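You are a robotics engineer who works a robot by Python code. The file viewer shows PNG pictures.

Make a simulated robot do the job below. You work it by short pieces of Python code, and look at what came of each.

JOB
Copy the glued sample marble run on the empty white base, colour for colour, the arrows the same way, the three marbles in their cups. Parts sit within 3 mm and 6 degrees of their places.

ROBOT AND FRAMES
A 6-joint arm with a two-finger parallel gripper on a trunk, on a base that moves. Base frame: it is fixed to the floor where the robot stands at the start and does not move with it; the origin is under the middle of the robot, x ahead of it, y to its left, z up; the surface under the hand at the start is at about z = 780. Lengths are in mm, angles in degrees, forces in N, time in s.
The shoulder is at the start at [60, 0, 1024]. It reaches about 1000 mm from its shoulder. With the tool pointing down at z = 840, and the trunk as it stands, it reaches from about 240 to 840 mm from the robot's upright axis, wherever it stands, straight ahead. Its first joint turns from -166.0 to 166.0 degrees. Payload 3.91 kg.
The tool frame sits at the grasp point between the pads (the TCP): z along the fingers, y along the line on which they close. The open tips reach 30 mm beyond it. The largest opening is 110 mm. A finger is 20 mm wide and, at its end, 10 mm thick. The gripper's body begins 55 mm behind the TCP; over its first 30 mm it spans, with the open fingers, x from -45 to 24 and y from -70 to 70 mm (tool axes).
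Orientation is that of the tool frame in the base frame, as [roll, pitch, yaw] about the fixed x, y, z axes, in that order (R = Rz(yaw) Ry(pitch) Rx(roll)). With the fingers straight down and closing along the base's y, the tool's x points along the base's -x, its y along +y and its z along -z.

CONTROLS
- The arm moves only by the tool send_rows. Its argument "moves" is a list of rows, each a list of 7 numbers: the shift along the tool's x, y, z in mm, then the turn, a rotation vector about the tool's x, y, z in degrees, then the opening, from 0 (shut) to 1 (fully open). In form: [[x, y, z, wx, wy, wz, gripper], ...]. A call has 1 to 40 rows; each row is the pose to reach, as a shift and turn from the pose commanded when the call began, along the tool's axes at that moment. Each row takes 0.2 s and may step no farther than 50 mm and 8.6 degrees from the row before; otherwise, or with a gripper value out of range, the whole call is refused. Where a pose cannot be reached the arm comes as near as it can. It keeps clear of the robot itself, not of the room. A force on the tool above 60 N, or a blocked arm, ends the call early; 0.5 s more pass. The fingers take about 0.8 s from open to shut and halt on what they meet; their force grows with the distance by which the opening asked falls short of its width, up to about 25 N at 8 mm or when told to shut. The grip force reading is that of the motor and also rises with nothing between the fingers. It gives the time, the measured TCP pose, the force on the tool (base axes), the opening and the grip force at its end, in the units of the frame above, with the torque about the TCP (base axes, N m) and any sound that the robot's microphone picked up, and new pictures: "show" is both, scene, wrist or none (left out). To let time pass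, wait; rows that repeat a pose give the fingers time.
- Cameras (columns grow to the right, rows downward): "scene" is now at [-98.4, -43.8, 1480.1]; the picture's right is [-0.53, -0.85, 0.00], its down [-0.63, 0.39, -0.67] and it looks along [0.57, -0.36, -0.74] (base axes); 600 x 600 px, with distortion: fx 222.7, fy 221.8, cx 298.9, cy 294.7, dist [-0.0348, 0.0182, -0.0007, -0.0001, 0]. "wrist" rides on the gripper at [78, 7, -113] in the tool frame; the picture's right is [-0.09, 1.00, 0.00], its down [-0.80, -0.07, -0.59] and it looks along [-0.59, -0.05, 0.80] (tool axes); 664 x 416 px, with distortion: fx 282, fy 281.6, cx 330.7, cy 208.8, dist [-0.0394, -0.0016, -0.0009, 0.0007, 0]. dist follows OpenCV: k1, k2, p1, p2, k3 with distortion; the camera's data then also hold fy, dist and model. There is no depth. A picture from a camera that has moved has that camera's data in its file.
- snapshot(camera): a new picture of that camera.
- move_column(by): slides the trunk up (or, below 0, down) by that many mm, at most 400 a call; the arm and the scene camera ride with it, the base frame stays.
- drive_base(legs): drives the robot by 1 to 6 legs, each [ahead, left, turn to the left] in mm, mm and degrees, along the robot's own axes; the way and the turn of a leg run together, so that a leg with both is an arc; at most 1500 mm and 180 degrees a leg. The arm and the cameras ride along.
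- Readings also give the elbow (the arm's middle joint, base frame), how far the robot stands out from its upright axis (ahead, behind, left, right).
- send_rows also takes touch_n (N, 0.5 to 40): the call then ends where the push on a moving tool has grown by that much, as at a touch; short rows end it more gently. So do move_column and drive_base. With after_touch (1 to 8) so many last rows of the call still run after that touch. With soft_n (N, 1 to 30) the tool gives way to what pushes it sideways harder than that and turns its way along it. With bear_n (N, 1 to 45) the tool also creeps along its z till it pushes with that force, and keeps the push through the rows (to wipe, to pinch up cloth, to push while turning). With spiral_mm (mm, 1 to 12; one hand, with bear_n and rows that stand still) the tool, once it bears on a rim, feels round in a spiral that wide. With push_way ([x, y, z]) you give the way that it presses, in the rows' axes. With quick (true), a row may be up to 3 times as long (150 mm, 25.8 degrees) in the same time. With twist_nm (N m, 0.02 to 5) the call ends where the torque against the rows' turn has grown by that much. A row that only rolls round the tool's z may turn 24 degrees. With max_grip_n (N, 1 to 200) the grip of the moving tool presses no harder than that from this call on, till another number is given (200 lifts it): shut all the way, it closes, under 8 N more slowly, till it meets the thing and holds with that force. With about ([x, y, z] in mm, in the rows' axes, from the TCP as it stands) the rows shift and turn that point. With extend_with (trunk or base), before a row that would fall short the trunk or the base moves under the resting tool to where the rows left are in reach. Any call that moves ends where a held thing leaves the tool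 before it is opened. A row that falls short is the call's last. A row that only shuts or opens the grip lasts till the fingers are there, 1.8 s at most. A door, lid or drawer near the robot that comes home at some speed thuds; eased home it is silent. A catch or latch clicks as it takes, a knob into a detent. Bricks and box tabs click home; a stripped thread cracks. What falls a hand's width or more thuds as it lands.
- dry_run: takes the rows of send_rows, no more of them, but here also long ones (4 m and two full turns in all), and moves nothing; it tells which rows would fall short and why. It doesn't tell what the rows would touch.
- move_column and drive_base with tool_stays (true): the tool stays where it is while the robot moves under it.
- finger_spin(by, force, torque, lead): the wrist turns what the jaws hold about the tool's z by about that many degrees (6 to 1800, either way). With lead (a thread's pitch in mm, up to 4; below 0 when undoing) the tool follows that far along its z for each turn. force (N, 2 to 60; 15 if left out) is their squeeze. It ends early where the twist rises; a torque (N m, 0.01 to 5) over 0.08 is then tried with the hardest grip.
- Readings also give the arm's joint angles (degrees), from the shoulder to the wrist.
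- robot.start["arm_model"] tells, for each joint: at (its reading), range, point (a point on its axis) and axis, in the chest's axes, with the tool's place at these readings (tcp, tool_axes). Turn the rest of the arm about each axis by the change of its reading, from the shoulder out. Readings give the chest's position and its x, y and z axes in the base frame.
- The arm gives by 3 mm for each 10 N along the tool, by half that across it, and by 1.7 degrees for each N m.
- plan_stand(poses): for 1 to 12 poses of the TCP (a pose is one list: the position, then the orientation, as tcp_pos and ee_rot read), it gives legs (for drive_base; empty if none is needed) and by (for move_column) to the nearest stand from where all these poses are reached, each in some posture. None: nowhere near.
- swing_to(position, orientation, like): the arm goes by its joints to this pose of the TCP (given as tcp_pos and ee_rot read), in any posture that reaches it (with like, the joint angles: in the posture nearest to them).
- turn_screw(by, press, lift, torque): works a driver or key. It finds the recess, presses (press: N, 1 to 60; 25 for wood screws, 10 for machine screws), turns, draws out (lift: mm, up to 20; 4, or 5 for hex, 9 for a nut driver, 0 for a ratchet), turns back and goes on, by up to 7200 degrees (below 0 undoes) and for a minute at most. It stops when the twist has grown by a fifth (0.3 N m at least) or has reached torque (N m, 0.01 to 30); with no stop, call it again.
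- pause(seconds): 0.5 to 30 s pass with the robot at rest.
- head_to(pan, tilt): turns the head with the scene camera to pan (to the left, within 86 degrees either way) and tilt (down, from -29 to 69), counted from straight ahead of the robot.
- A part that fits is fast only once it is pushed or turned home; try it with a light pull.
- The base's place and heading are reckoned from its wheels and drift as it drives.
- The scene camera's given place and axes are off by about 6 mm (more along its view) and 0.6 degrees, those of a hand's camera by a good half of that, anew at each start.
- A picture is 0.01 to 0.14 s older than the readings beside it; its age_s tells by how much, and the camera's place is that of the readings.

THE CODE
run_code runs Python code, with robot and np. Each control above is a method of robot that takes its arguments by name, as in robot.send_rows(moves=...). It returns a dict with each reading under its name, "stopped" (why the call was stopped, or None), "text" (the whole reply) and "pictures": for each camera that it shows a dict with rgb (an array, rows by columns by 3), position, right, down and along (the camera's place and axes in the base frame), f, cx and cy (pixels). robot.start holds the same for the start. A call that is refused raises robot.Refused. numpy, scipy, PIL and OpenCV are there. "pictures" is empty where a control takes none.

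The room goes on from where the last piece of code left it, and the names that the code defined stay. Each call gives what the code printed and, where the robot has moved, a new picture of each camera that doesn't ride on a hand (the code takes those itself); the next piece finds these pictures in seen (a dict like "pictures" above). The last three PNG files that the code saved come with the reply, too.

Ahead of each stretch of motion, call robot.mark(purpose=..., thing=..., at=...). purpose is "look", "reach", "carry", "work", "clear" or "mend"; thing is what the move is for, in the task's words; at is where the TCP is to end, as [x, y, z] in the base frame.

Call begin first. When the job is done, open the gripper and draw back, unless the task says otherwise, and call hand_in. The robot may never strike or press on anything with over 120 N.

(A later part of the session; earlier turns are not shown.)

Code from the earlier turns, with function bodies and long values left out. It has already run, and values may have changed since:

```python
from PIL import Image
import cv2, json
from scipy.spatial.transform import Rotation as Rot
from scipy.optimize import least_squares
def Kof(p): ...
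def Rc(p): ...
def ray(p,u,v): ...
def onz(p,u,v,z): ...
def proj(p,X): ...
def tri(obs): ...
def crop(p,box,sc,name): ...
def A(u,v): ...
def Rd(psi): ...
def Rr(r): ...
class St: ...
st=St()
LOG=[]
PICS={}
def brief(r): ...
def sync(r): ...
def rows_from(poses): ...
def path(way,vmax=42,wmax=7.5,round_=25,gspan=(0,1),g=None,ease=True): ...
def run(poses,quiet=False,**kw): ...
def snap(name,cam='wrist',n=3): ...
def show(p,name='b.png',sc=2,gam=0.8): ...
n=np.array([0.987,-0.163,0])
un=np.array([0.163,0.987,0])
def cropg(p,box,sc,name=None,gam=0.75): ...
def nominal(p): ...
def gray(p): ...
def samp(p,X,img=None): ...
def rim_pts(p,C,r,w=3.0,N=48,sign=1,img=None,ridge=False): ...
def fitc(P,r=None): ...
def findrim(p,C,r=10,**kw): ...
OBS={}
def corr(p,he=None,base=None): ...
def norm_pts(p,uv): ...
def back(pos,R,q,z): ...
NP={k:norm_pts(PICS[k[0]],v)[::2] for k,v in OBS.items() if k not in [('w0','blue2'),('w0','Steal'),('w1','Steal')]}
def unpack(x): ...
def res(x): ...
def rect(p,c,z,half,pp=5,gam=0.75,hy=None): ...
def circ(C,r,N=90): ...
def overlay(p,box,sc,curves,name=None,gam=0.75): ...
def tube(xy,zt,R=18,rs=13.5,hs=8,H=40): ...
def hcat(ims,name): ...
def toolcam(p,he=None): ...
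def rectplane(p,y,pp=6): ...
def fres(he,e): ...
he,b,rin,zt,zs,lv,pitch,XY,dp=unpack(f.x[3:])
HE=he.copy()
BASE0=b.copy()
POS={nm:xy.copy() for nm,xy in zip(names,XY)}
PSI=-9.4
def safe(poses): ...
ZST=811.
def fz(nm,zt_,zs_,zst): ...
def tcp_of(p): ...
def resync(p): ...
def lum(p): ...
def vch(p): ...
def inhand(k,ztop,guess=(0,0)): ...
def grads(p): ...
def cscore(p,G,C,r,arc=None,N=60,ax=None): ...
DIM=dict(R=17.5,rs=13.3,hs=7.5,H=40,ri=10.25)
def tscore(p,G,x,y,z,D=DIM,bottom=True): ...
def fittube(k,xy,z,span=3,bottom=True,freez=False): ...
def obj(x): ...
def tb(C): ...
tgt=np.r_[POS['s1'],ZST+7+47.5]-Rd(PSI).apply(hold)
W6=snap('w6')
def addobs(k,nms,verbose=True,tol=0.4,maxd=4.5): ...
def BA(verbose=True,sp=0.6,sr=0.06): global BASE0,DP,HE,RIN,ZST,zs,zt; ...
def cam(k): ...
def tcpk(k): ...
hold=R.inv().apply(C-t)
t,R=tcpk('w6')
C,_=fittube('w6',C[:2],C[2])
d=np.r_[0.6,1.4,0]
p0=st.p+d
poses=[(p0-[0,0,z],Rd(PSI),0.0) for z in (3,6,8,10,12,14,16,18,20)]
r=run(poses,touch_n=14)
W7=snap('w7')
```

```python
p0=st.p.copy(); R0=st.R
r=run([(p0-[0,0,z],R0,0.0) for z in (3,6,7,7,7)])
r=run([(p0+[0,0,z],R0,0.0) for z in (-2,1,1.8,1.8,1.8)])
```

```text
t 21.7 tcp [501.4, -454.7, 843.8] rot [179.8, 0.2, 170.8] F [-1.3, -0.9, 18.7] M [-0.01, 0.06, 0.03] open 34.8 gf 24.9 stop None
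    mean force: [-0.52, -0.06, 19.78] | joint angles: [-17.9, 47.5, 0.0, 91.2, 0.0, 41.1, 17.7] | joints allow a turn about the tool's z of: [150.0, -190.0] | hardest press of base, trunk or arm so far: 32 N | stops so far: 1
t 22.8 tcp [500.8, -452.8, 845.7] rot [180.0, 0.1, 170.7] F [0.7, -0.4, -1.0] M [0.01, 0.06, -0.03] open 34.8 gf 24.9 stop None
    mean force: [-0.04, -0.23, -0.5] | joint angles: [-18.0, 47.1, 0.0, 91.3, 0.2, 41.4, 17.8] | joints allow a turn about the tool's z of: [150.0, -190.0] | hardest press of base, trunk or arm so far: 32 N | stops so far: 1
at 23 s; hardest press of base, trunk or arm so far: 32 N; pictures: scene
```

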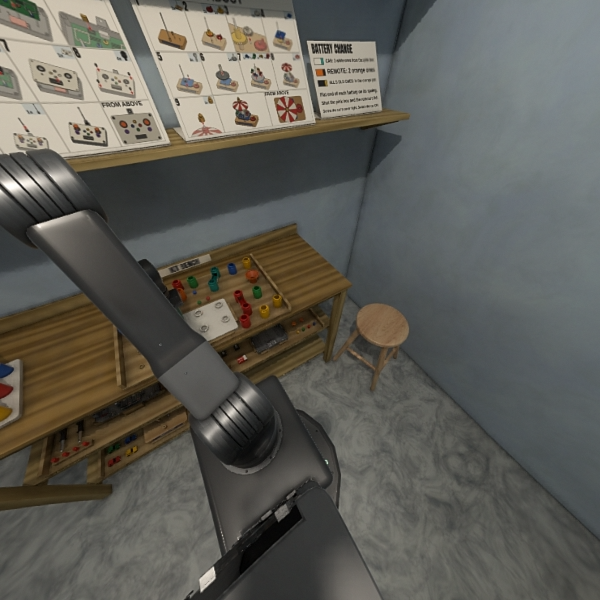

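```python
W8=snap('w8')
def flow(a,b,box):
    x0,y0,x1,y1=box; A_=gray(a)[y0:y1,x0:x1].astype(np.float32); B_=gray(b)[y0:y1,x0:x1].astype(np.float32)
    M=np.eye(2,3,dtype=np.float32); cc,M=cv2.findTransformECC(A_,B_,M,cv2.MOTION_TRANSLATION,(3,100,1e-6),None,1); return np.round(M[:,2],2).tolist(),round(cc,3)
for nm,box in dict(s2=(165,145,230,200),s3=(45,155,110,210),s4=(95,5,180,60),green=(490,15,635,125),fin=(445,175,535,225),tube=(300,140,365,225),ring=(505,140,545,172),marbles=(145,222,225,255)).items():
    print(nm,flow(W7,W8,box),flow(W6,W7,box) if nm=='tube' else '')
addobs('w7',['s2','s3','s4','green1','blue1']); addobs('w8',['s2','s3','s4','green1','blue1'])
hcat([cropg(W7,(250,100,420,250),4.2,gam=.6),cropg(W8,(250,100,420,250),4.2,gam=.6)],'a.png')
```

```text
s2 ([-0.1899999976158142, 0.38999998569488525], 0.95) 
s3 ([0.9800000190734863, 0.23999999463558197], 0.987) 
s4 ([0.41999998688697815, 1.899999976158142], 0.985) 
green ([-5.269999980926514, 1.4199999570846558], 0.979) 
fin ([-2.8399999141693115, 0.10000000149011612], 0.984) 
tube ([0.07000000029802322, 0.019999999552965164], 0.993) ([-0.33000001311302185, 0.25999999046325684], 0.909)
ring ([-3.1700000762939453, 0.5799999833106995], 0.975) 
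marbles ([-0.05000000074505806, -0.15000000596046448], 0.978) 
w7 s2 [ 488.8 -533.9  811.1] d [ 0.2 -0.9] 10.51 0.07 48 True
w7 s3 [ 475.2 -613.4  811.1] d [ 0.  -1.5] 10.48 0.08 48 True
w7 s4 [ 409.4 -520.2  811.1] d [-0.4 -0.7] 10.52 0.04 32 True
w7 green1 [ 475.2 -340.4  839.7] d [0.1 1.1] 10.46 0.06 48 True
w7 blue1 [ 587.4 -300.   839.7] d [1.2 1.4] 10.29 0.2 48 True
w8 s2 [ 489.6 -534.   811.1] d [ 1.  -0.9] 10.58 0.06 48 True
w8 s3 [ 475.8 -614.2  811.1] d [ 0.7 -2.3] 10.55 0.1 48 True
w8 s4 [ 409.5 -520.1  811.1] d [-0.3 -0.5] 10.6 0.05 34 True
w8 green1 [ 476.  -339.   839.7] d [1.  2.6] 10.55 0.07 48 True
w8 blue1 [ 589.2 -298.2  839.7] d [3.  3.2] 10.41 0.17 48 True
at 23 s; hardest press of base, trunk or arm so far: 32 N; pictures: a.png
```

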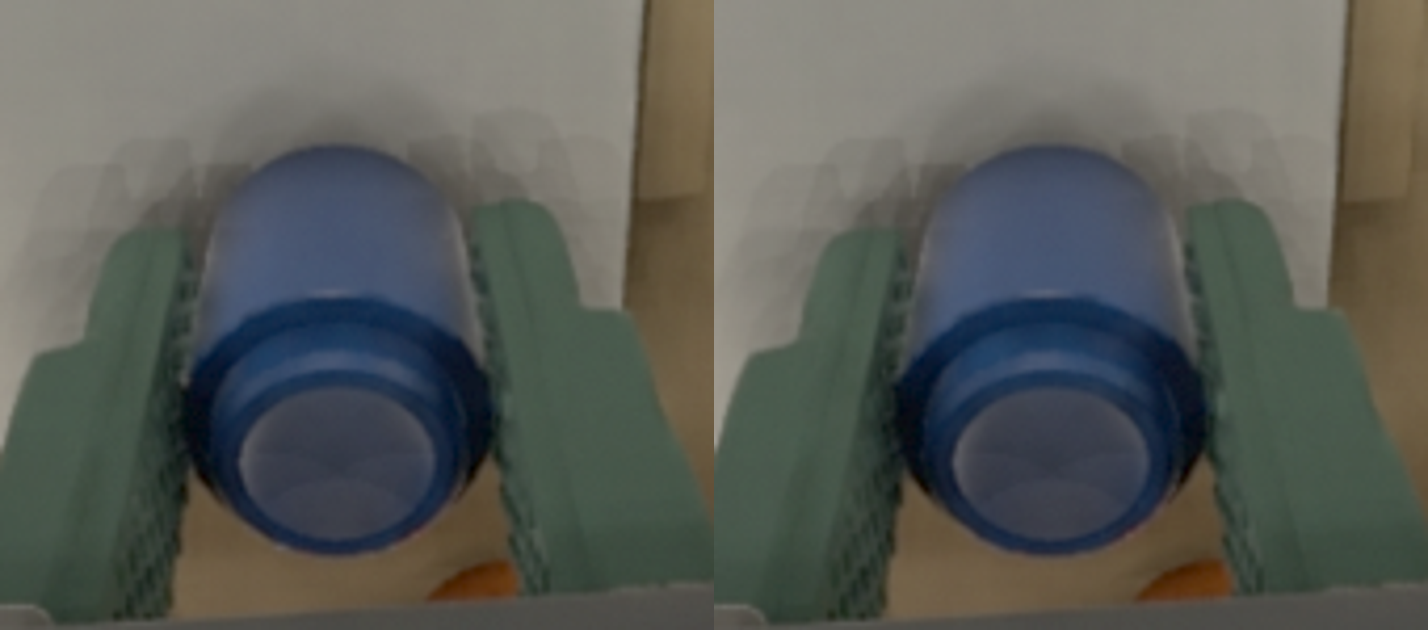

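```python
robot.mark(purpose='work',thing='blue tube',at=[float(x) for x in p0])
r=run([(p0+[0,0,z],Rd(PSI),0.0) for z in (6,10,11)])
r=run([(p0+[0,0,z],Rd(PSI),0.0) for z in (8,6,5,4,3,2,1,0,-1,-2,-3)],touch_n=2.5)
r=robot.pause(seconds=0.5); brief(r)
```

```text
t 23.8 tcp [499.7, -452.7, 855.8] rot [179.9, 0.0, 170.2] F [0.0, 0.7, -0.1] M [0.01, 0.02, -0.01] open 34.8 gf 25.2 stop None
    joint angles: [-18.1, 45.9, 0.0, 91.3, 0.2, 42.7, 18.4] | joints allow a turn about the tool's z of: [150.0, -190.0] | hardest press of base, trunk or arm so far: 32 N | stops so far: 1
t 26.6 tcp [501.5, -455.2, 843.8] rot [179.9, -0.1, 170.2] F [0.0, 0.7, -0.1] M [0.0, 0.0, 0.0] open 34.8 gf 24.8 stop stopped in row 11: the force on the tool changed by as much as was asked; the commanded pose now lies on the row's line, as far along as the tool got
    joint angles: [-17.8, 47.3, 0.0, 91.3, 0.2, 41.4, 18.2] | joints allow a turn about the tool's z of: [150.0, -190.0] | hardest press of base, trunk or arm so far: 32 N | stops so far: 1 | stopped in row 11: the force on the tool changed by as much as was asked; the commanded pose now lies on the row's line, as far along as the tool got
t 27.1 tcp [501.5, -455.1, 843.9] rot [179.9, -0.1, 170.2] F [0.3, 0.6, 0.1] M [0.0, 0.0, 0.02] open 34.8 gf 24.6 stop None
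    mean force: [-0.13, 0.36, -0.26] | joint angles: [-17.8, 47.3, 0.0, 91.3, 0.2, 41.4, 18.2] | hardest press of base, trunk or arm so far: 32 N | stops so far: 1
at 27 s; hardest press of base, trunk or arm so far: 32 N; pictures: scene
```

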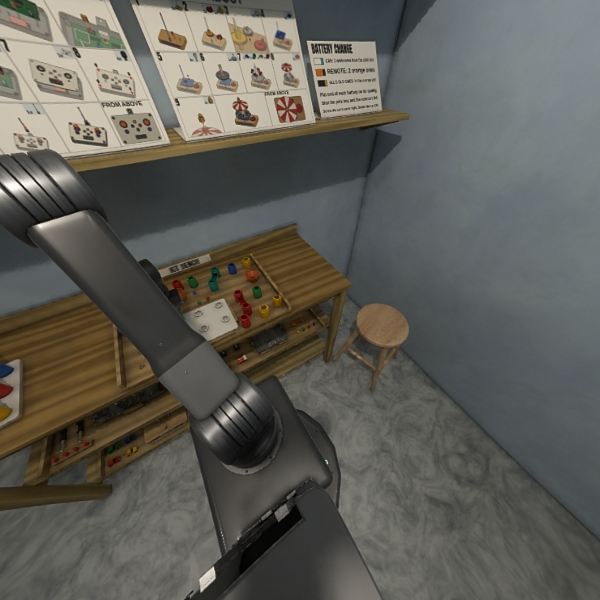

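```python
p1=st.p.copy(); R1=st.R
r=run([(p1-[0,0,z],R1,0.0) for z in (4,8,11,11,11)])
r=run([(p1-[0,0,z],R1,0.0) for z in (6,2,0,0,0)])
r=run([(p1+[0,0,z],R1,0.0) for z in (.4,.8,.8,.8,.8)])
```

```text
t 28.3 tcp [500.7, -455.0, 841.6] rot [-179.8, 0.4, 170.8] F [-2.0, 0.0, 26.9] M [0.05, -0.02, 0.12] open 34.6 gf 24.6 stop None
    mean force: [-1.99, -0.83, 26.73] | joint angles: [-18.0, 47.6, 0.0, 91.4, -0.5, 40.7, 18.3] | joints allow a turn about the tool's z of: [150.0, -190.0] | hardest press of base, trunk or arm so far: 32 N | stops so far: 1
t 29.4 tcp [502.9, -454.2, 841.2] rot [-179.7, 0.2, 170.5] F [0.7, 0.1, 1.4] M [-0.04, -0.08, 0.03] open 34.5 gf 24.3 stop None
    mean force: [0.34, -0.59, 1.8] | joint angles: [-18.1, 47.5, 0.0, 91.3, -0.5, 41.2, 18.7] | joints allow a turn about the tool's z of: [150.0, -190.0] | hardest press of base, trunk or arm so far: 32 N | stops so far: 1
t 30.5 tcp [502.8, -454.7, 841.6] rot [-179.6, -0.1, 170.6] F [0.2, 0.5, -0.4] M [0.0, 0.01, -0.04] open 34.5 gf 24.5 stop None
    mean force: [-0.28, 0.26, -0.47] | joint angles: [-18.1, 47.4, 0.0, 91.2, -0.5, 41.4, 18.6] | joints allow a turn about the tool's z of: [150.0, -190.0] | hardest press of base, trunk or arm so far: 32 N | stops so far: 1
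at 31 s; hardest press of base, trunk or arm so far: 32 N; pictures: scene
```

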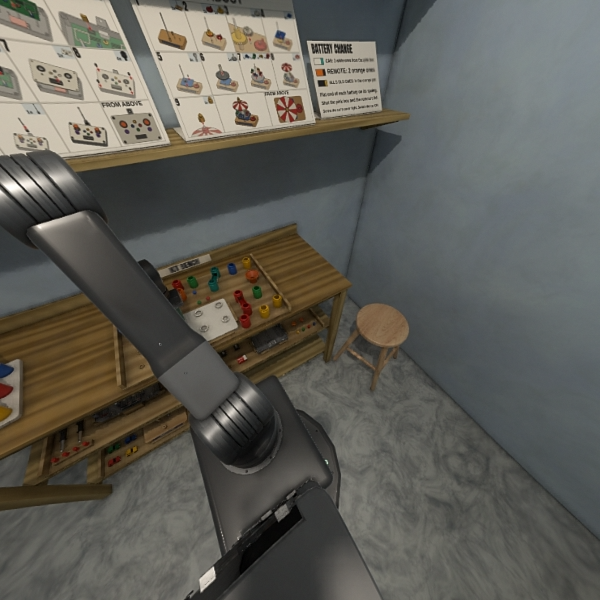

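```python
W9=snap('w9')
for nm,box in dict(s2=(165,145,230,200),s3=(45,155,110,210),s4=(95,5,180,60),green=(490,15,635,125),fin=(445,175,535,225),tube=(305,140,360,225),ring=(505,140,545,172),marbles=(145,222,225,255)).items():
    try: print(nm,flow(W7,W9,box))
    except Exception as e: print(nm,'x')
print(LOG[-3]); print(tcp_of(W9)[0])
hcat([cropg(W7,(250,100,420,250),4.2,gam=.6),cropg(W9,(250,100,420,250),4.2,gam=.6)],'a.png')
```

```text
s2 ([0.2800000011920929, 0.46000000834465027], 0.935)
s3 ([1.6699999570846558, 0.3700000047683716], 0.973)
s4 ([-0.14000000059604645, 0.8899999856948853], 0.993)
green ([1.5199999809265137, -0.5299999713897705], 0.992)
fin ([1.7999999523162842, 0.6399999856948853], 0.983)
tube ([-0.10999999940395355, 1.2100000381469727], 0.985)
ring ([1.899999976158142, 0.28999999165534973], 0.962)
marbles ([0.949999988079071, 0.11999999731779099], 0.985)
t: 28.3
tcp_pos: [500.7, -455.0, 841.6]
ee_rot: [-179.8, 0.4, 170.8]
wrist_force: [-2.0, 0.0, 26.9]
mean force: [-1.99, -0.83, 26.73]
moment: [0.05, -0.02, 0.12]
opening: 34.6
finger_force: 24.6
joint angles: [-18.0, 47.6, 0.0, 91.4, -0.5, 40.7, 18.3]
elbow: [291.7, -418.9, 1349.6]
joints allow a turn about the tool's z of: [150.0, -190.0]
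trunk travel left (down, up): [-439.0, 101.0]
robot x, y, heading: [-47.0, -451.6, -9.4]
stands out: [585.0, 280.0, 280.0, 280.0]
chest position: [-47.9, -452.2, 1024.2]
chest axes: [[0.9868, -0.1617, 0.0005], [0.1617, 0.9868, -0.0001], [-0.0004, 0.0002, 1.0]]
head pan, tilt: [-31.9, 47.8]
hardest press of base, trunk or arm so far: 32 N
stops so far: 1
[ 500.8 -453.7  842.9]
at 31 s; hardest press of base, trunk or arm so far: 32 N; pictures: a.png
```

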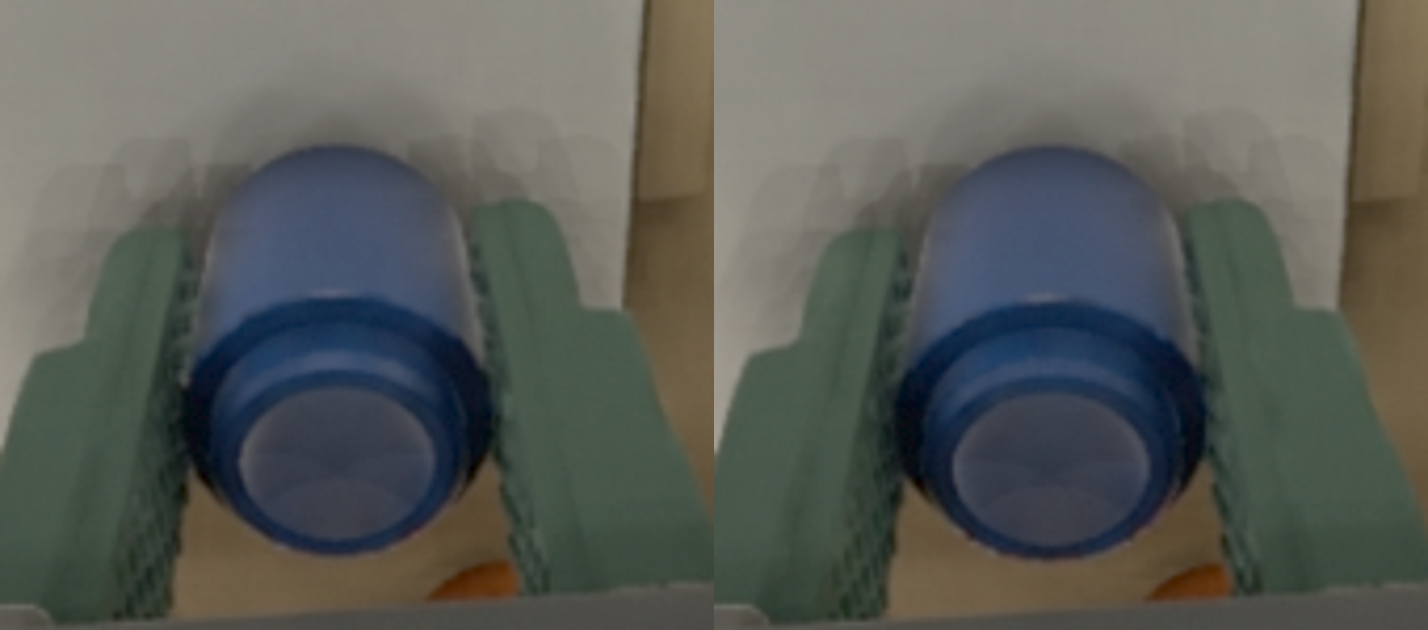

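```python
r=run([(p1+[0,0,z],R1,0.0) for z in (1.2,1.5,1.5,1.5,1.5)])
W10=snap('w10')
for nm,box in dict(s2=(165,145,230,200),s3=(45,155,110,210),s4=(95,5,180,60),green=(490,15,635,125),tube=(305,140,360,225),ring=(505,140,545,172),marbles=(145,222,225,255)).items():
    try: print(nm,flow(W9,W10,box))
    except Exception as e: print(nm,'x')
```

```text
t 31.6 tcp [501.0, -452.7, 844.7] rot [-179.6, 0.0, 170.6] F [0.2, 0.2, -0.5] M [0.01, -0.01, 0.0] open 34.5 gf 24.1 stop None
    mean force: [0.09, 0.17, 0.01] | joint angles: [-18.1, 47.2, 0.0, 91.3, -0.5, 41.5, 18.7] | joints allow a turn about the tool's z of: [150.0, -190.0] | hardest press of base, trunk or arm so far: 32 N | stops so far: 1
s2 ([0.47999998927116394, -0.23000000417232513], 0.956)
s3 ([1.409999966621399, -0.28999999165534973], 0.952)
s4 ([1.1399999856948853, 1.0199999809265137], 0.993)
green ([-3.9600000381469727, 0.6899999976158142], 0.987)
tube ([-0.009999999776482582, -0.009999999776482582], 0.998)
ring ([-2.390000104904175, -0.07999999821186066], 0.953)
marbles ([0.46000000834465027, -0.46000000834465027], 0.923)
at 32 s; hardest press of base, trunk or arm so far: 32 N; pictures: scene
```

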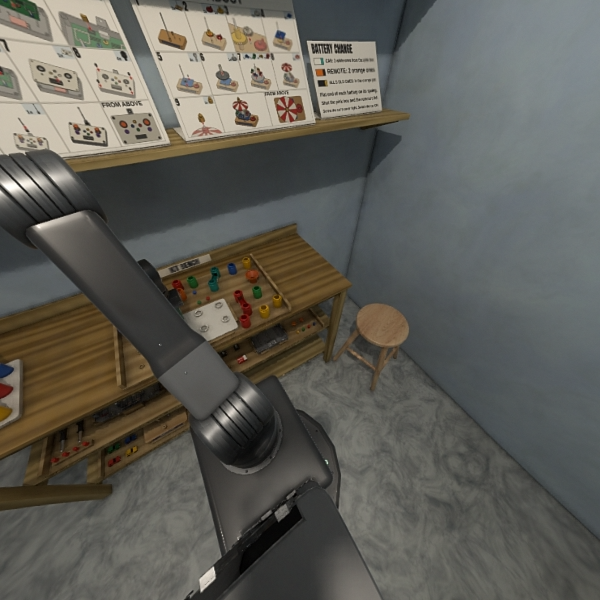

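```python
def NU(a,b_,z=None):
    v=a*n+b_*un; return v[:2] if z is None else np.r_[v[:2],z]
def nu(p): return np.array([np.dot(p[:2],n[:2]),np.dot(p[:2],un[:2])])
r=run([(p1+[0,0,z],R1,0.0) for z in (0,-1.5,-3,-4.5,-6)],touch_n=8)
print(r['sound'] if 'sound' in r else '')
robot.mark(purpose='clear',thing='blue tube',at=[float(x) for x in st.p+[0,0,55]])
r=run([(st.p,st.R,0.48)],quiet=True)
robot.mark(purpose='reach',thing='red tube',at=[*map(float,POS['red2']),839.])
tgt=np.r_[POS['red2'],zt+46]
r=run(safe(path([(st.p+[0,0,66],Rd(PSI)),(tgt+[0,0,20],Rd(PSI)),(tgt,Rd(PSI))],g=0.48,round_=25)))
W11=snap('w11'); show(W11)
Image.fromarray(rect(cam('w3'),NU(600,-470),zt-47.5+25,210,pp=2,hy=350)).save('a.png')
```

```text
t 33.0 tcp [500.5, -453.5, 843.0] rot [-179.6, 0.0, 170.6] F [0.3, -0.7, 0.5] M [-0.01, 0.03, -0.01] open 34.5 gf 24.4 stop stopped in row 5: the force on the tool changed by as much as was asked; the commanded pose now lies on the row's line, as far along as the tool got
    joint angles: [-18.1, 47.4, 0.0, 91.4, -0.5, 41.3, 18.7] | joints allow a turn about the tool's z of: [150.0, -190.0] | hardest press of base, trunk or arm so far: 32 N | stops so far: 1 | stopped in row 5: the force on the tool changed by as much as was asked; the commanded pose now lies on the row's line, as far along as the tool got

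t 37.0 tcp [335.6, -649.2, 887.6] rot [-180.0, 0.1, 170.5] F [-0.1, 0.1, -1.6] M [0.04, -0.01, -0.03] open 52.7 gf 0.1 stop None
    joint angles: [10.6, 33.1, 0.0, 110.7, 0.1, 36.1, -10.4] | joints allow a turn about the tool's z of: [180.0, -160.0] | hardest press of base, trunk or arm so far: 32 N | stops so far: 1
at 37 s; hardest press of base, trunk or arm so far: 32 N; pictures: scene, b.png, a.png
```

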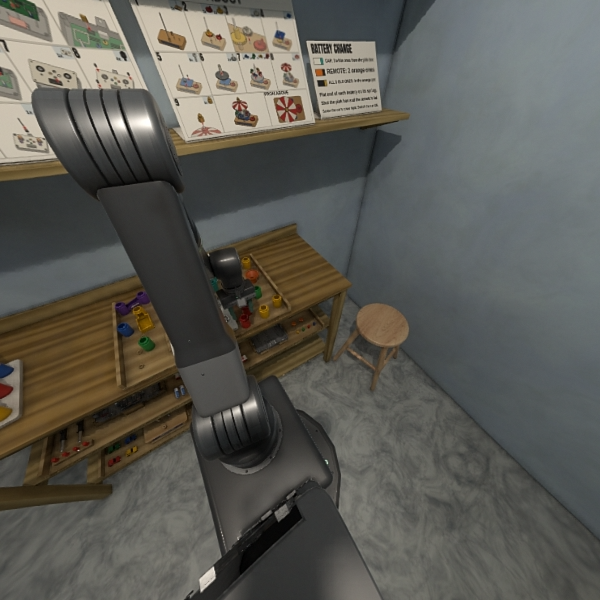

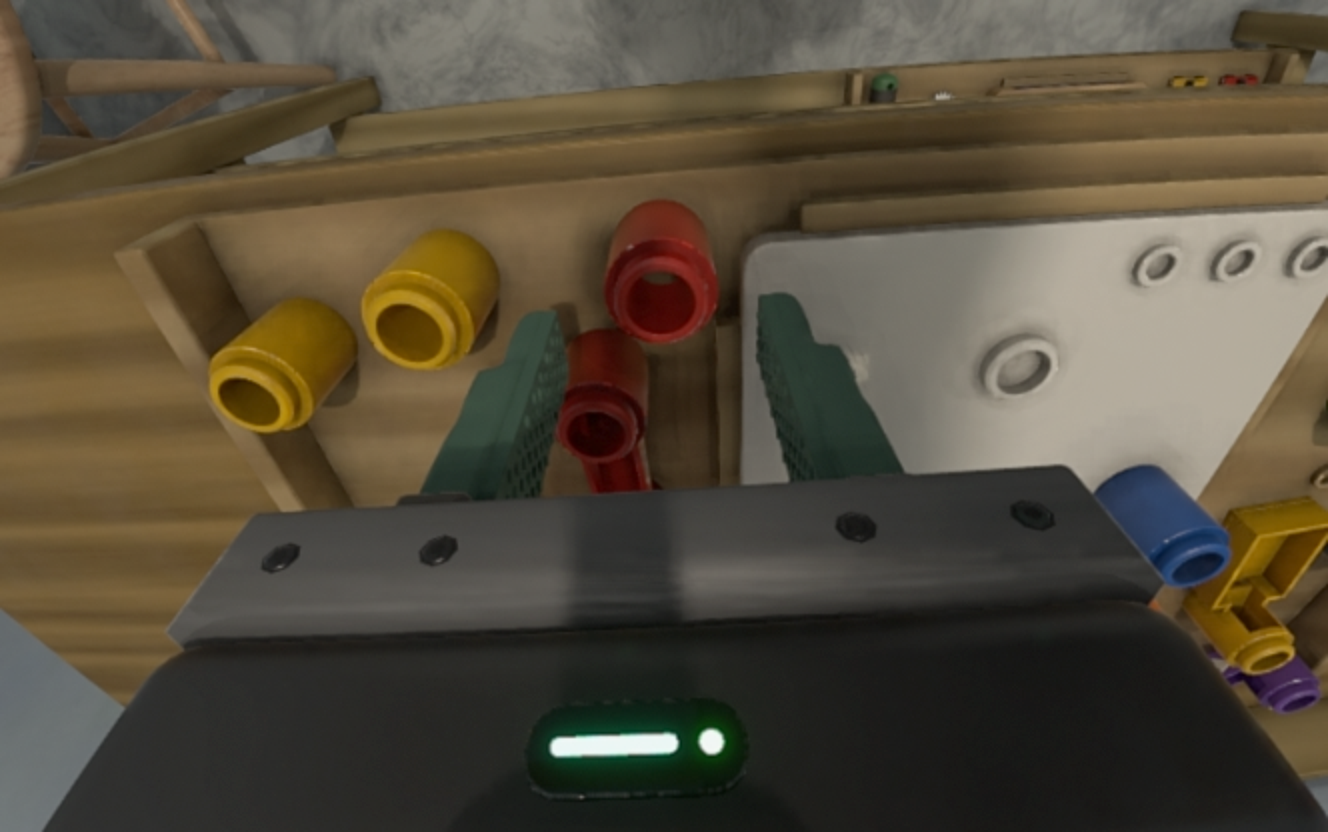

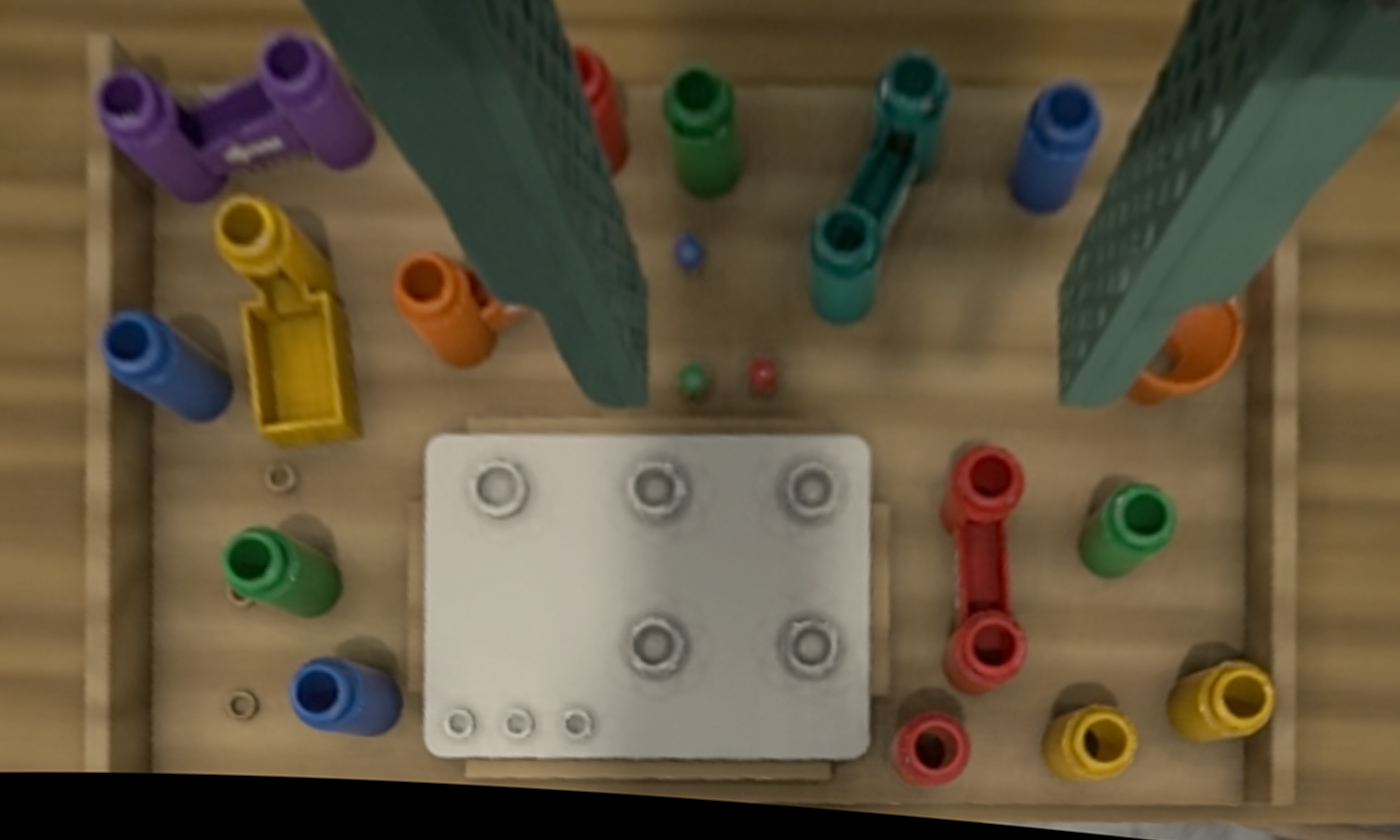

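```python
PRESENT={'blue1','blue3','green1','green2','green3','red1','red2','yel2','yel3','fin','orA','orB','purA','purB','redN','redF','tealN','tealF','s1_1','s2','s3','s4','s5'}
POS['s1_1']=POS['s1'].copy()
for key in [k for k in NP if k[0] in('w7','w8')]: pass
def visible(k,nm):
    p=cam(k); z=fz(nm,zt,zs,ZST); X=circ([*POS[nm],z],10.3,12)
    if ((X-p['position'])@p['along']).min()<40: return False
    uv=proj(p,X); c=uv.mean(0)
    if not(8<c[0]<656 and c[1]>4): return False
    lim=np.interp(uv[:,0],[0,60,85,128,532,580,600,664],[416,380,315,255,230,290,320,416])
    return (uv[:,1]<lim).all() and np.ptp(uv[:,0])>11
def refine(k,skip=(),verbose=True,sp=1.0,sr=0.1):
    DP.pop(k,None)
    nms=[a for a in sorted(PRESENT) if a not in skip and visible(k,a)]
    import io,contextlib
    with contextlib.redirect_stdout(io.StringIO()): addobs(k,nms,tol=0.2,maxd=5)
    use=[a for a in nms if (k,a) in NP]
    pos0,R0_=np.array(PICS[k]['position'],float),Rc(PICS[k])
    def rs(d):
        h=HE+d; pos=pos0+R0_@h[:3]; R=R0_@Rot.from_rotvec(h[3:],degrees=True).as_matrix(); out=[d/[sp,sp,sp,sr,sr,sr]]
        for a in use:
            P,t=back(pos,R,NP[k,a],fz(a,zt,zs,ZST)); out.append((np.hypot(*(P[:,:2]-POS[a]).T)-10.4)/t*282/1.2)
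        return np.concatenate(out)
    f=least_squares(rs,np.zeros(6),loss='soft_l1'); DP[k]=f.x
    ds={}
    for a in use:
        P,t=back(cam(k)['position'],Rc(cam(k)),NP[k,a],fz(a,zt,zs,ZST)); c,rr,e=fitc(P); ds[a]=np.round(c-POS[a],1).tolist()
    if verbose: print(k,'dp',np.round(f.x,2).tolist(),'tcp',tcpk(k)[0],'read',PICS[k]['tcp'],ds)
    return use
refine('w11'); BA()
for k in ('s1','s1_1','s2','s3','s4','s5','red2','yel2','yel3'): print(k,POS[k],nu(POS[k]))
C,s=fittube('w11',POS['red2'],zt); print(C,tcpk('w11')[0],st.p)
overlay(cam('w11'),np.array((90,80,664,340)),2.5,tb(C)+tb(np.r_[POS['s1'],ZST+40])+tb(np.r_[POS['yel2'],zt]),'a.png');
```

```text
w11 dp [-0.45, 1.04, 0.84, 0.0, -0.06, -0.05] tcp [ 335.  -648.6  886.7] read [ 335.6 -649.2  887.6] {'red2': [-0.2, 0.0], 'redN': [0.1, 0.0], 's1_1': [-0.1, 0.2], 's4': [0.2, -0.2], 'yel2': [-0.0, -0.0], 'yel3': [-0.0, 0.0]}
e [ 1.1  9.7 -0.3] he [0.06, 1.06, 3.67, -0.36, 0.27, -0.15] +- [0.21, 0.5, 1.36, 0.05, 0.07, 0.09] rin 10.30 rst 10.37 zt 840.2(1.3) zs 800.1 zst 811.6(1.3) rms 0.38
s1 [ 502. -454.] [ 569.5 -366.3]
s1_1 [ 502.  -453.3] [ 569.4 -365.6]
s2 [ 488.4 -532.9] [ 568.9 -446.3]
s3 [ 474.8 -611.7] [ 568.4 -526.4]
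s4 [ 409.7 -519.2] [ 489.  -445.7]
s5 [ 396.1 -598.1] [ 488.4 -525.7]
red2 [ 333.3 -647.5] [ 434.5 -584.7]
yel2 [ 323.5 -726.7] [ 437.8 -664.5]
yel3 [ 333.3 -795.3] [ 458.6 -730.6]
[ 333.4 -647.5  840.2] [ 334.5 -648.2  887.1] [ 333.9 -648.   885.7]
at 37 s; hardest press of base, trunk or arm so far: 32 N; pictures: a.png
```

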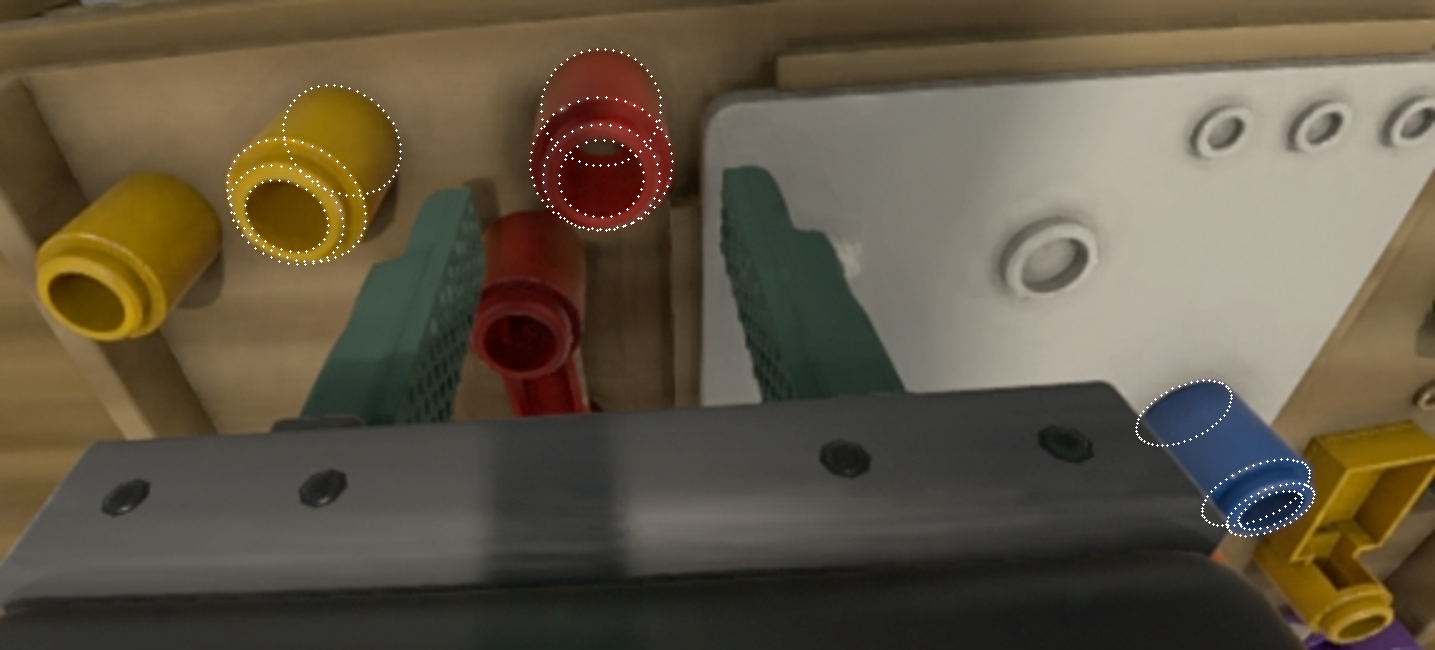

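```python
CNT=[11]
def look(skip=(),verbose=True):
    CNT[0]+=1; k='w%d'%CNT[0]; snap(k,n=2); refine(k,skip=skip,verbose=verbose); st.k=k
    t=tcpk(k)[0]; st.p=t.copy(); return k
def fl(v): return [round(float(x),1) for x in v]
HS=7.4
def grip(xy,z,R,gdown=None,vmax=22,**kw):
    g=np.r_[xy[:2],z]; poses=path([(g,R)],vmax=vmax,g=gdown if gdown is not None else st.g)
    poses+=[(g,R,0.0)]
    r=run(poses,quiet=True,**kw); print('grip',r['tcp_pos'],'open',r['opening'],'F',r['wrist_force'],r['stopped']); assert not r['stopped']; return r
def measure_hold(nm,xy):
    PRESENT.discard(nm); k=look(); t,R=tcpk(k)
    C,s=fittube(k,0.5*(np.array(xy[:2])+t[:2]),zt); st.hold=R.inv().apply(C-t); print('hold',st.hold,'score %.2f'%s); return k,C
def carry(thing,xy,ztop,R,via,h=6):
    tgt=np.r_[xy,ztop+h+47.5]-R.apply(st.hold)
    robot.mark(purpose='carry',thing=thing,at=fl(tgt-[0,0,h+HS]))
    way=via(tgt)+[(tgt,R)]
    r=run(safe(path(way,vmax=40,round_=25)),quiet=True); print('carry',r['tcp_pos'],'open',r['opening'],r['stopped']); assert not r['stopped']
def aim(xy,skip=()):
    k=look(skip=skip); t,R=tcpk(k); C=t+R.apply(st.hold); C2,s=fittube(k,C[:2],C[2],span=1.5)
    print('held top',C,'fit',C2,'target',xy,'rot',R.as_euler('xyz',degrees=True)); return k,np.r_[np.array(xy)-C2[:2],0],C2
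def seat(d,C,ztop,R,force=10):
    trav=C[2]-(ztop+40); p0=st.p+d; z0=st.r['tcp_pos'][2]; zexp=st.p[2]-trav
    zs_=[3]+list(np.arange(6.5,trav+7.5,3.0))
    r=run([(p0-[0,0,z],R,0.0) for z in zs_],quiet=True,touch_n=force)
    gap=r['tcp_pos'][2]-zexp
    print('seat',r['tcp_pos'],'expected z %.1f gap %.1f'%(zexp,gap),'F',r['wrist_force'],'M',r['moment'],r['stopped'] and r['stopped'][:40],[l for l in r['text'].split('\n') if 'sound' in l or 'hear' in l]); st.zexp=zexp; return gap
def leave(thing,g=0.48,up=50):
    tgt=st.p+[0,0,up]; robot.mark(purpose='clear',thing=thing,at=fl(tgt))
    poses=[(st.p.copy(),st.R,g)]; st.g=g; poses+=path([(tgt,st.R)],vmax=25)
    r=run(poses,quiet=True); print('leave',r['tcp_pos'],r['opening'],r['stopped']); assert not r['stopped']
def placed(col,lev):
    nm='%s_%d'%(col,lev); old=col if lev==1 else '%s_%d'%(col,lev-1)
    PRESENT.discard(old); POS[nm]=POS[col].copy(); PRESENT.add(nm)
def check(cols):
    k=look(skip=cols)
    for nm in cols:
        z=fz(nm,zt,zs,ZST); C,s=fittube(k,POS[nm],z,bottom=False); P,pts=rim_pts(cam(k),C,10.3,1.6,img=vch(PICS[k])); c,rr,e=fitc(P)
        print('  placed',nm,'off stud',C[:2]-POS[nm[:2]],'rim r %.2f e %.2f'%(rr,e)); POS[nm]=C[:2].copy()
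    return k
st.p=tcpk('w11')[0].copy()
grip(C,839,Rd(PSI),gdown=0.44)
k,C=measure_hold('red2',C)
carry('red tube',POS['s2'],ZST,Rd(PSI),lambda t:[(st.p+[0,0,68],Rd(PSI)),(t+[0,0,40],Rd(PSI))])
k,d,C=aim(POS['s2'],skip=('s2',)); print(d); show(PICS[k])
```

```text
grip [333.6, -646.1, 836.4] open 35.2 F [-0.2, 0.2, 1.8] None
w12 dp [0.69, -2.27, -0.36, 0.01, -0.0, -0.01] tcp [ 332.5 -646.1  837.8] read [ 333.6 -646.1  836.4] {'yel2': [0.0, -0.0], 'yel3': [-0.0, 0.0]}
hold [-1.4  0.3 -2.4] score 4.05
carry [485.5, -533.8, 860.4] open 35.2 None
w13 dp [-0.07, -0.66, -0.84, 0.03, -0.03, -0.05] tcp [ 485.3 -533.7  861.2] read [ 485.5 -533.8  860.4] {'redF': [-0.1, 0.1], 's3': [0.2, -0.1], 's5': [-0.1, 0.0]}
held top [ 486.8 -533.7  863.6] fit [ 486.7 -533.9  863.6] target [ 488.4 -532.9] rot [-180.    -0.1  170.5]
[1.8 1.1 0. ]
at 41 s; hardest press of base, trunk or arm so far: 32 N; pictures: scene, b.png
```

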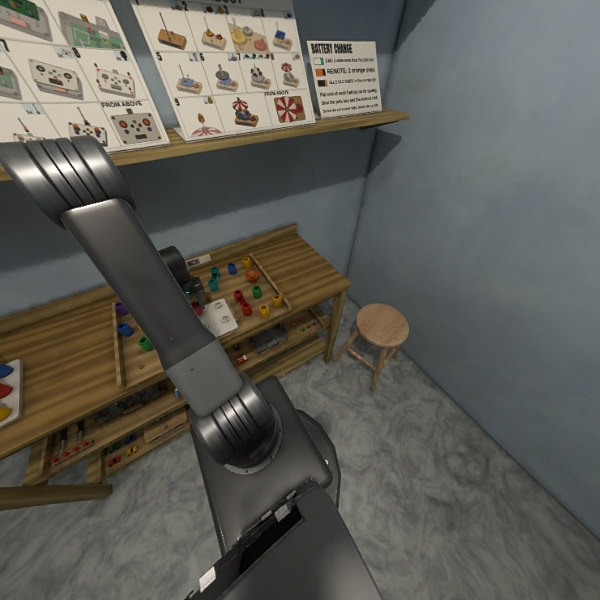

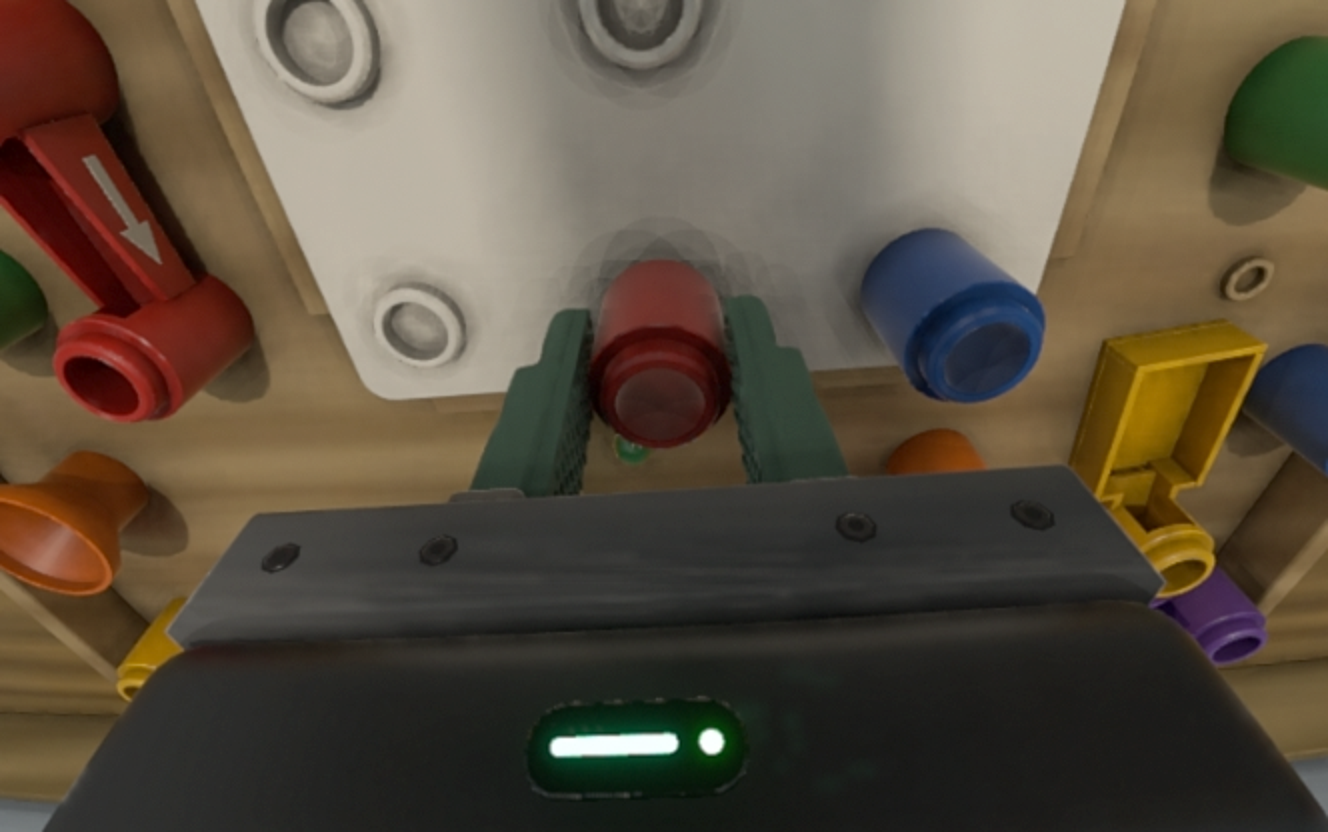

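```python
def reach(thing,xy,R,via,zh=46,g=0.48,zg=838):
    tgt=np.r_[xy[:2],zt+zh]; robot.mark(purpose='reach',thing=thing,at=fl(np.r_[xy[:2],zg]))
    r=run(safe(path(via(tgt)+[(tgt,R)],g=g,round_=25)),quiet=True); print('reach',r['tcp_pos'],r['ee_rot'],r['opening'],r['stopped']); assert not r['stopped']
    return look()
gap=seat(d,C,ZST,Rd(PSI))
if gap<2.5:
    leave('red tube'); placed('s2',1); k=check(['s2_1']); show(PICS[k],'a.png')
    k=reach('yellow tube',POS['yel2'],Rd(PSI),lambda t:[(t+[0,0,18],Rd(PSI))])
    C,s=fittube(k,POS['yel2'],zt); print(C,s); show(PICS[k])
```

```text
seat [489.4, -531.5, 848.4] expected z 849.2 gap -0.8 F [-0.8, -0.7, -0.4] M [-0.01, 0.02, -0.06] stopped in row 6: the force on the tool  []
leave [489.2, -532.8, 900.3] 52.6 None
w14 dp [-0.2, -0.53, 0.19, 0.05, -0.03, 0.01] tcp [ 487.4 -532.5  900.5] read [ 489.2 -532.8  900.3] {'blue1': [0.1, -0.1], 'green1': [-0.0, -0.1], 'redF': [-0.3, 0.0], 'redN': [-0.1, 0.0], 's3': [0.4, 0.0], 's5': [0.2, -0.1]}
  placed s2_1 off stud [1. 1.] rim r 10.03 e 1.06
reach [325.3, -727.9, 885.2] [179.7, 0.3, 170.5] 52.6 None
w15 dp [-0.16, -0.03, -0.36, 0.06, -0.01, -0.08] tcp [ 324.6 -727.2  884.3] read [ 325.3 -727.9  885.2] {'s2_1': [-0.1, 0.3], 's4': [0.0, -0.2], 's5': [0.4, -0.0], 'yel2': [-0.1, -0.1], 'yel3': [-0.1, 0.1]}
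[ 323.3 -726.7  840.2] 5.313098233389232
at 48 s; hardest press of base, trunk or arm so far: 32 N; pictures: scene, a.png, b.png
```

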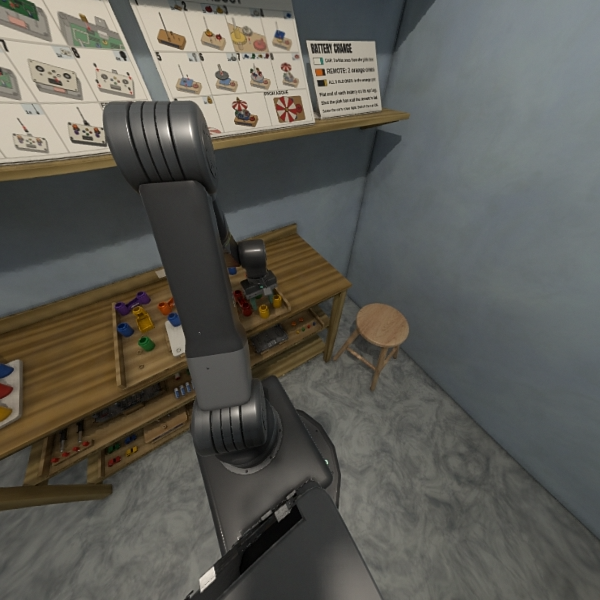

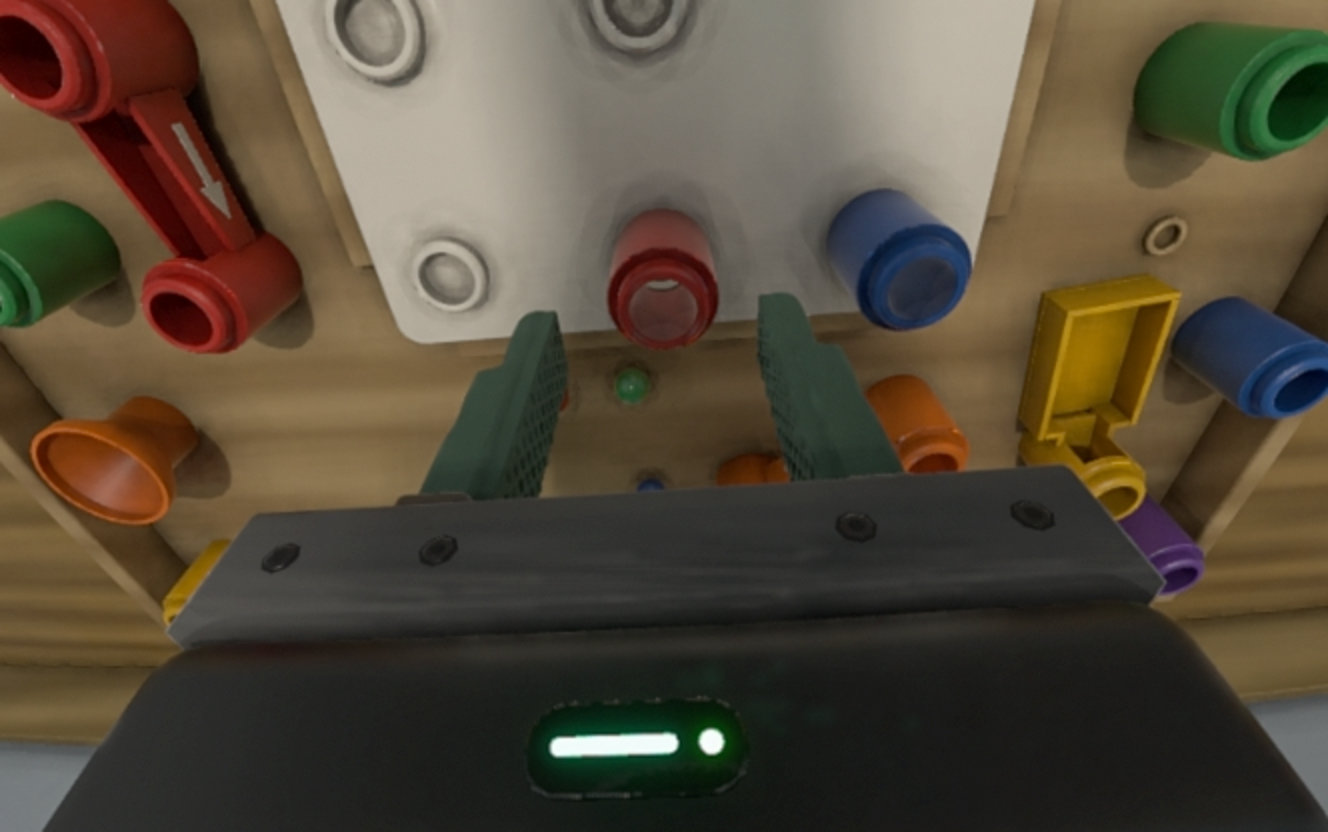

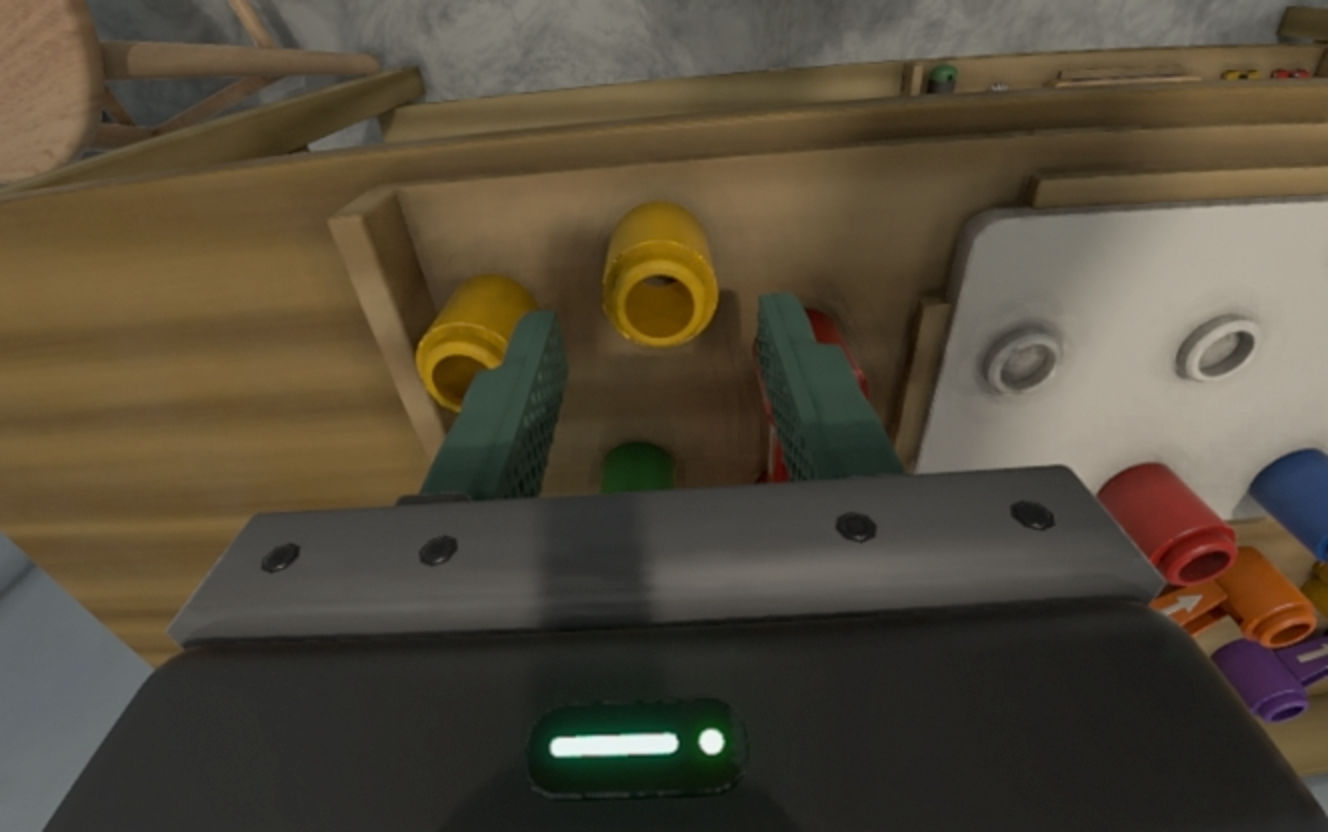

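```python
def carry(thing,xy,ztop,R,via,h=7):
    tgt=np.r_[xy,ztop+h+47.5]-R.apply(st.hold)
    robot.mark(purpose='carry',thing=thing,at=fl(tgt-[0,0,h+HS]))
    way=via(tgt)+[(tgt,R)]
    r=run(safe(path(way,vmax=40,round_=25)),quiet=True); print('carry',r['tcp_pos'],'open',r['opening'],r['stopped']); assert not r['stopped']
grip(C,838,Rd(PSI),gdown=0.44)
k,C=measure_hold('yel2',C)
carry('yellow tube',POS['s3'],ZST,Rd(PSI),lambda t:[(st.p+[0,0,72],Rd(PSI)),(t+[0,0,44],Rd(PSI))])
k,d,C=aim(POS['s3'],skip=('s3',)); print(d); show(PICS[k],'a.png')
assert np.linalg.norm(d)<4
gap=seat(d,C,ZST,Rd(PSI))
if gap<2.5:
    leave('yellow tube',up=52); placed('s3',1); k=check(['s3_1'])
    k=reach('green tube',POS['green3'],Rd(PSI),lambda t:[(t+[0,0,16],Rd(PSI))])
    C,s=fittube(k,POS['green3'],zt); print(C,s); show(PICS[k])
```

```text
grip [324.8, -724.8, 836.4] open 35.3 F [-0.4, 0.1, 0.0] None
w16 dp [0.0, 0.0, 0.0, 0.0, 0.0, 0.0] tcp [ 325.  -726.6  836.2] read [ 324.8 -724.8  836.4] {}
hold [ 0.6  0.3 -4. ] score 4.13
carry [476.0, -612.5, 863.0] open 35.3 None
w17 dp [-0.09, 0.07, 1.18, 0.01, -0.0, -0.0] tcp [ 473.1 -613.   864.6] read [ 476.  -612.5  863. ] {'green3': [0.0, -0.1], 'orA': [-0.0, 0.1], 'redF': [-0.1, -0.0], 'redN': [0.2, 0.0], 's1_1': [0.0, -0.0]}
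held top [ 472.5 -612.6  868.6] fit [ 472.9 -612.7  868.6] target [ 474.8 -611.7] rot [179.7   0.4 170.5]
[2. 1. 0.]
seat [478.2, -611.2, 848.0] expected z 847.6 gap 0.4 F [-2.6, 0.4, 3.4] M [-0.02, 0.07, 0.0] stopped in row 7: the force on the tool  []
leave [478.3, -611.3, 897.7] 52.9 None
w18 dp [0.71, -0.08, -1.21, 0.02, -0.02, 0.01] tcp [ 476.2 -611.6  898.2] read [ 478.3 -611.3  897.7] {'fin': [0.1, 0.1], 'green3': [0.0, -0.0], 'orA': [-0.0, -0.0], 'redF': [-0.1, 0.0], 's1_1': [0.0, -0.1]}
  placed s3_1 off stud [1.5 0.7] rim r 10.62 e 0.77
reach [423.7, -759.0, 887.9] [-179.8, 0.2, 170.6] 52.9 None
w19 dp [-0.37, 0.19, -0.67, 0.05, -0.02, -0.04] tcp [ 423.6 -759.8  887.3] read [ 423.7 -759.   887.9] {'green3': [-0.1, -0.0], 'redN': [-0.0, -0.1], 's3_1': [-0.3, 0.3], 's5': [0.3, -0.0]}
[ 425.8 -763.1  840.2] 5.6541981971662345
at 59 s; hardest press of base, trunk or arm so far: 32 N; pictures: scene, a.png, b.png
```

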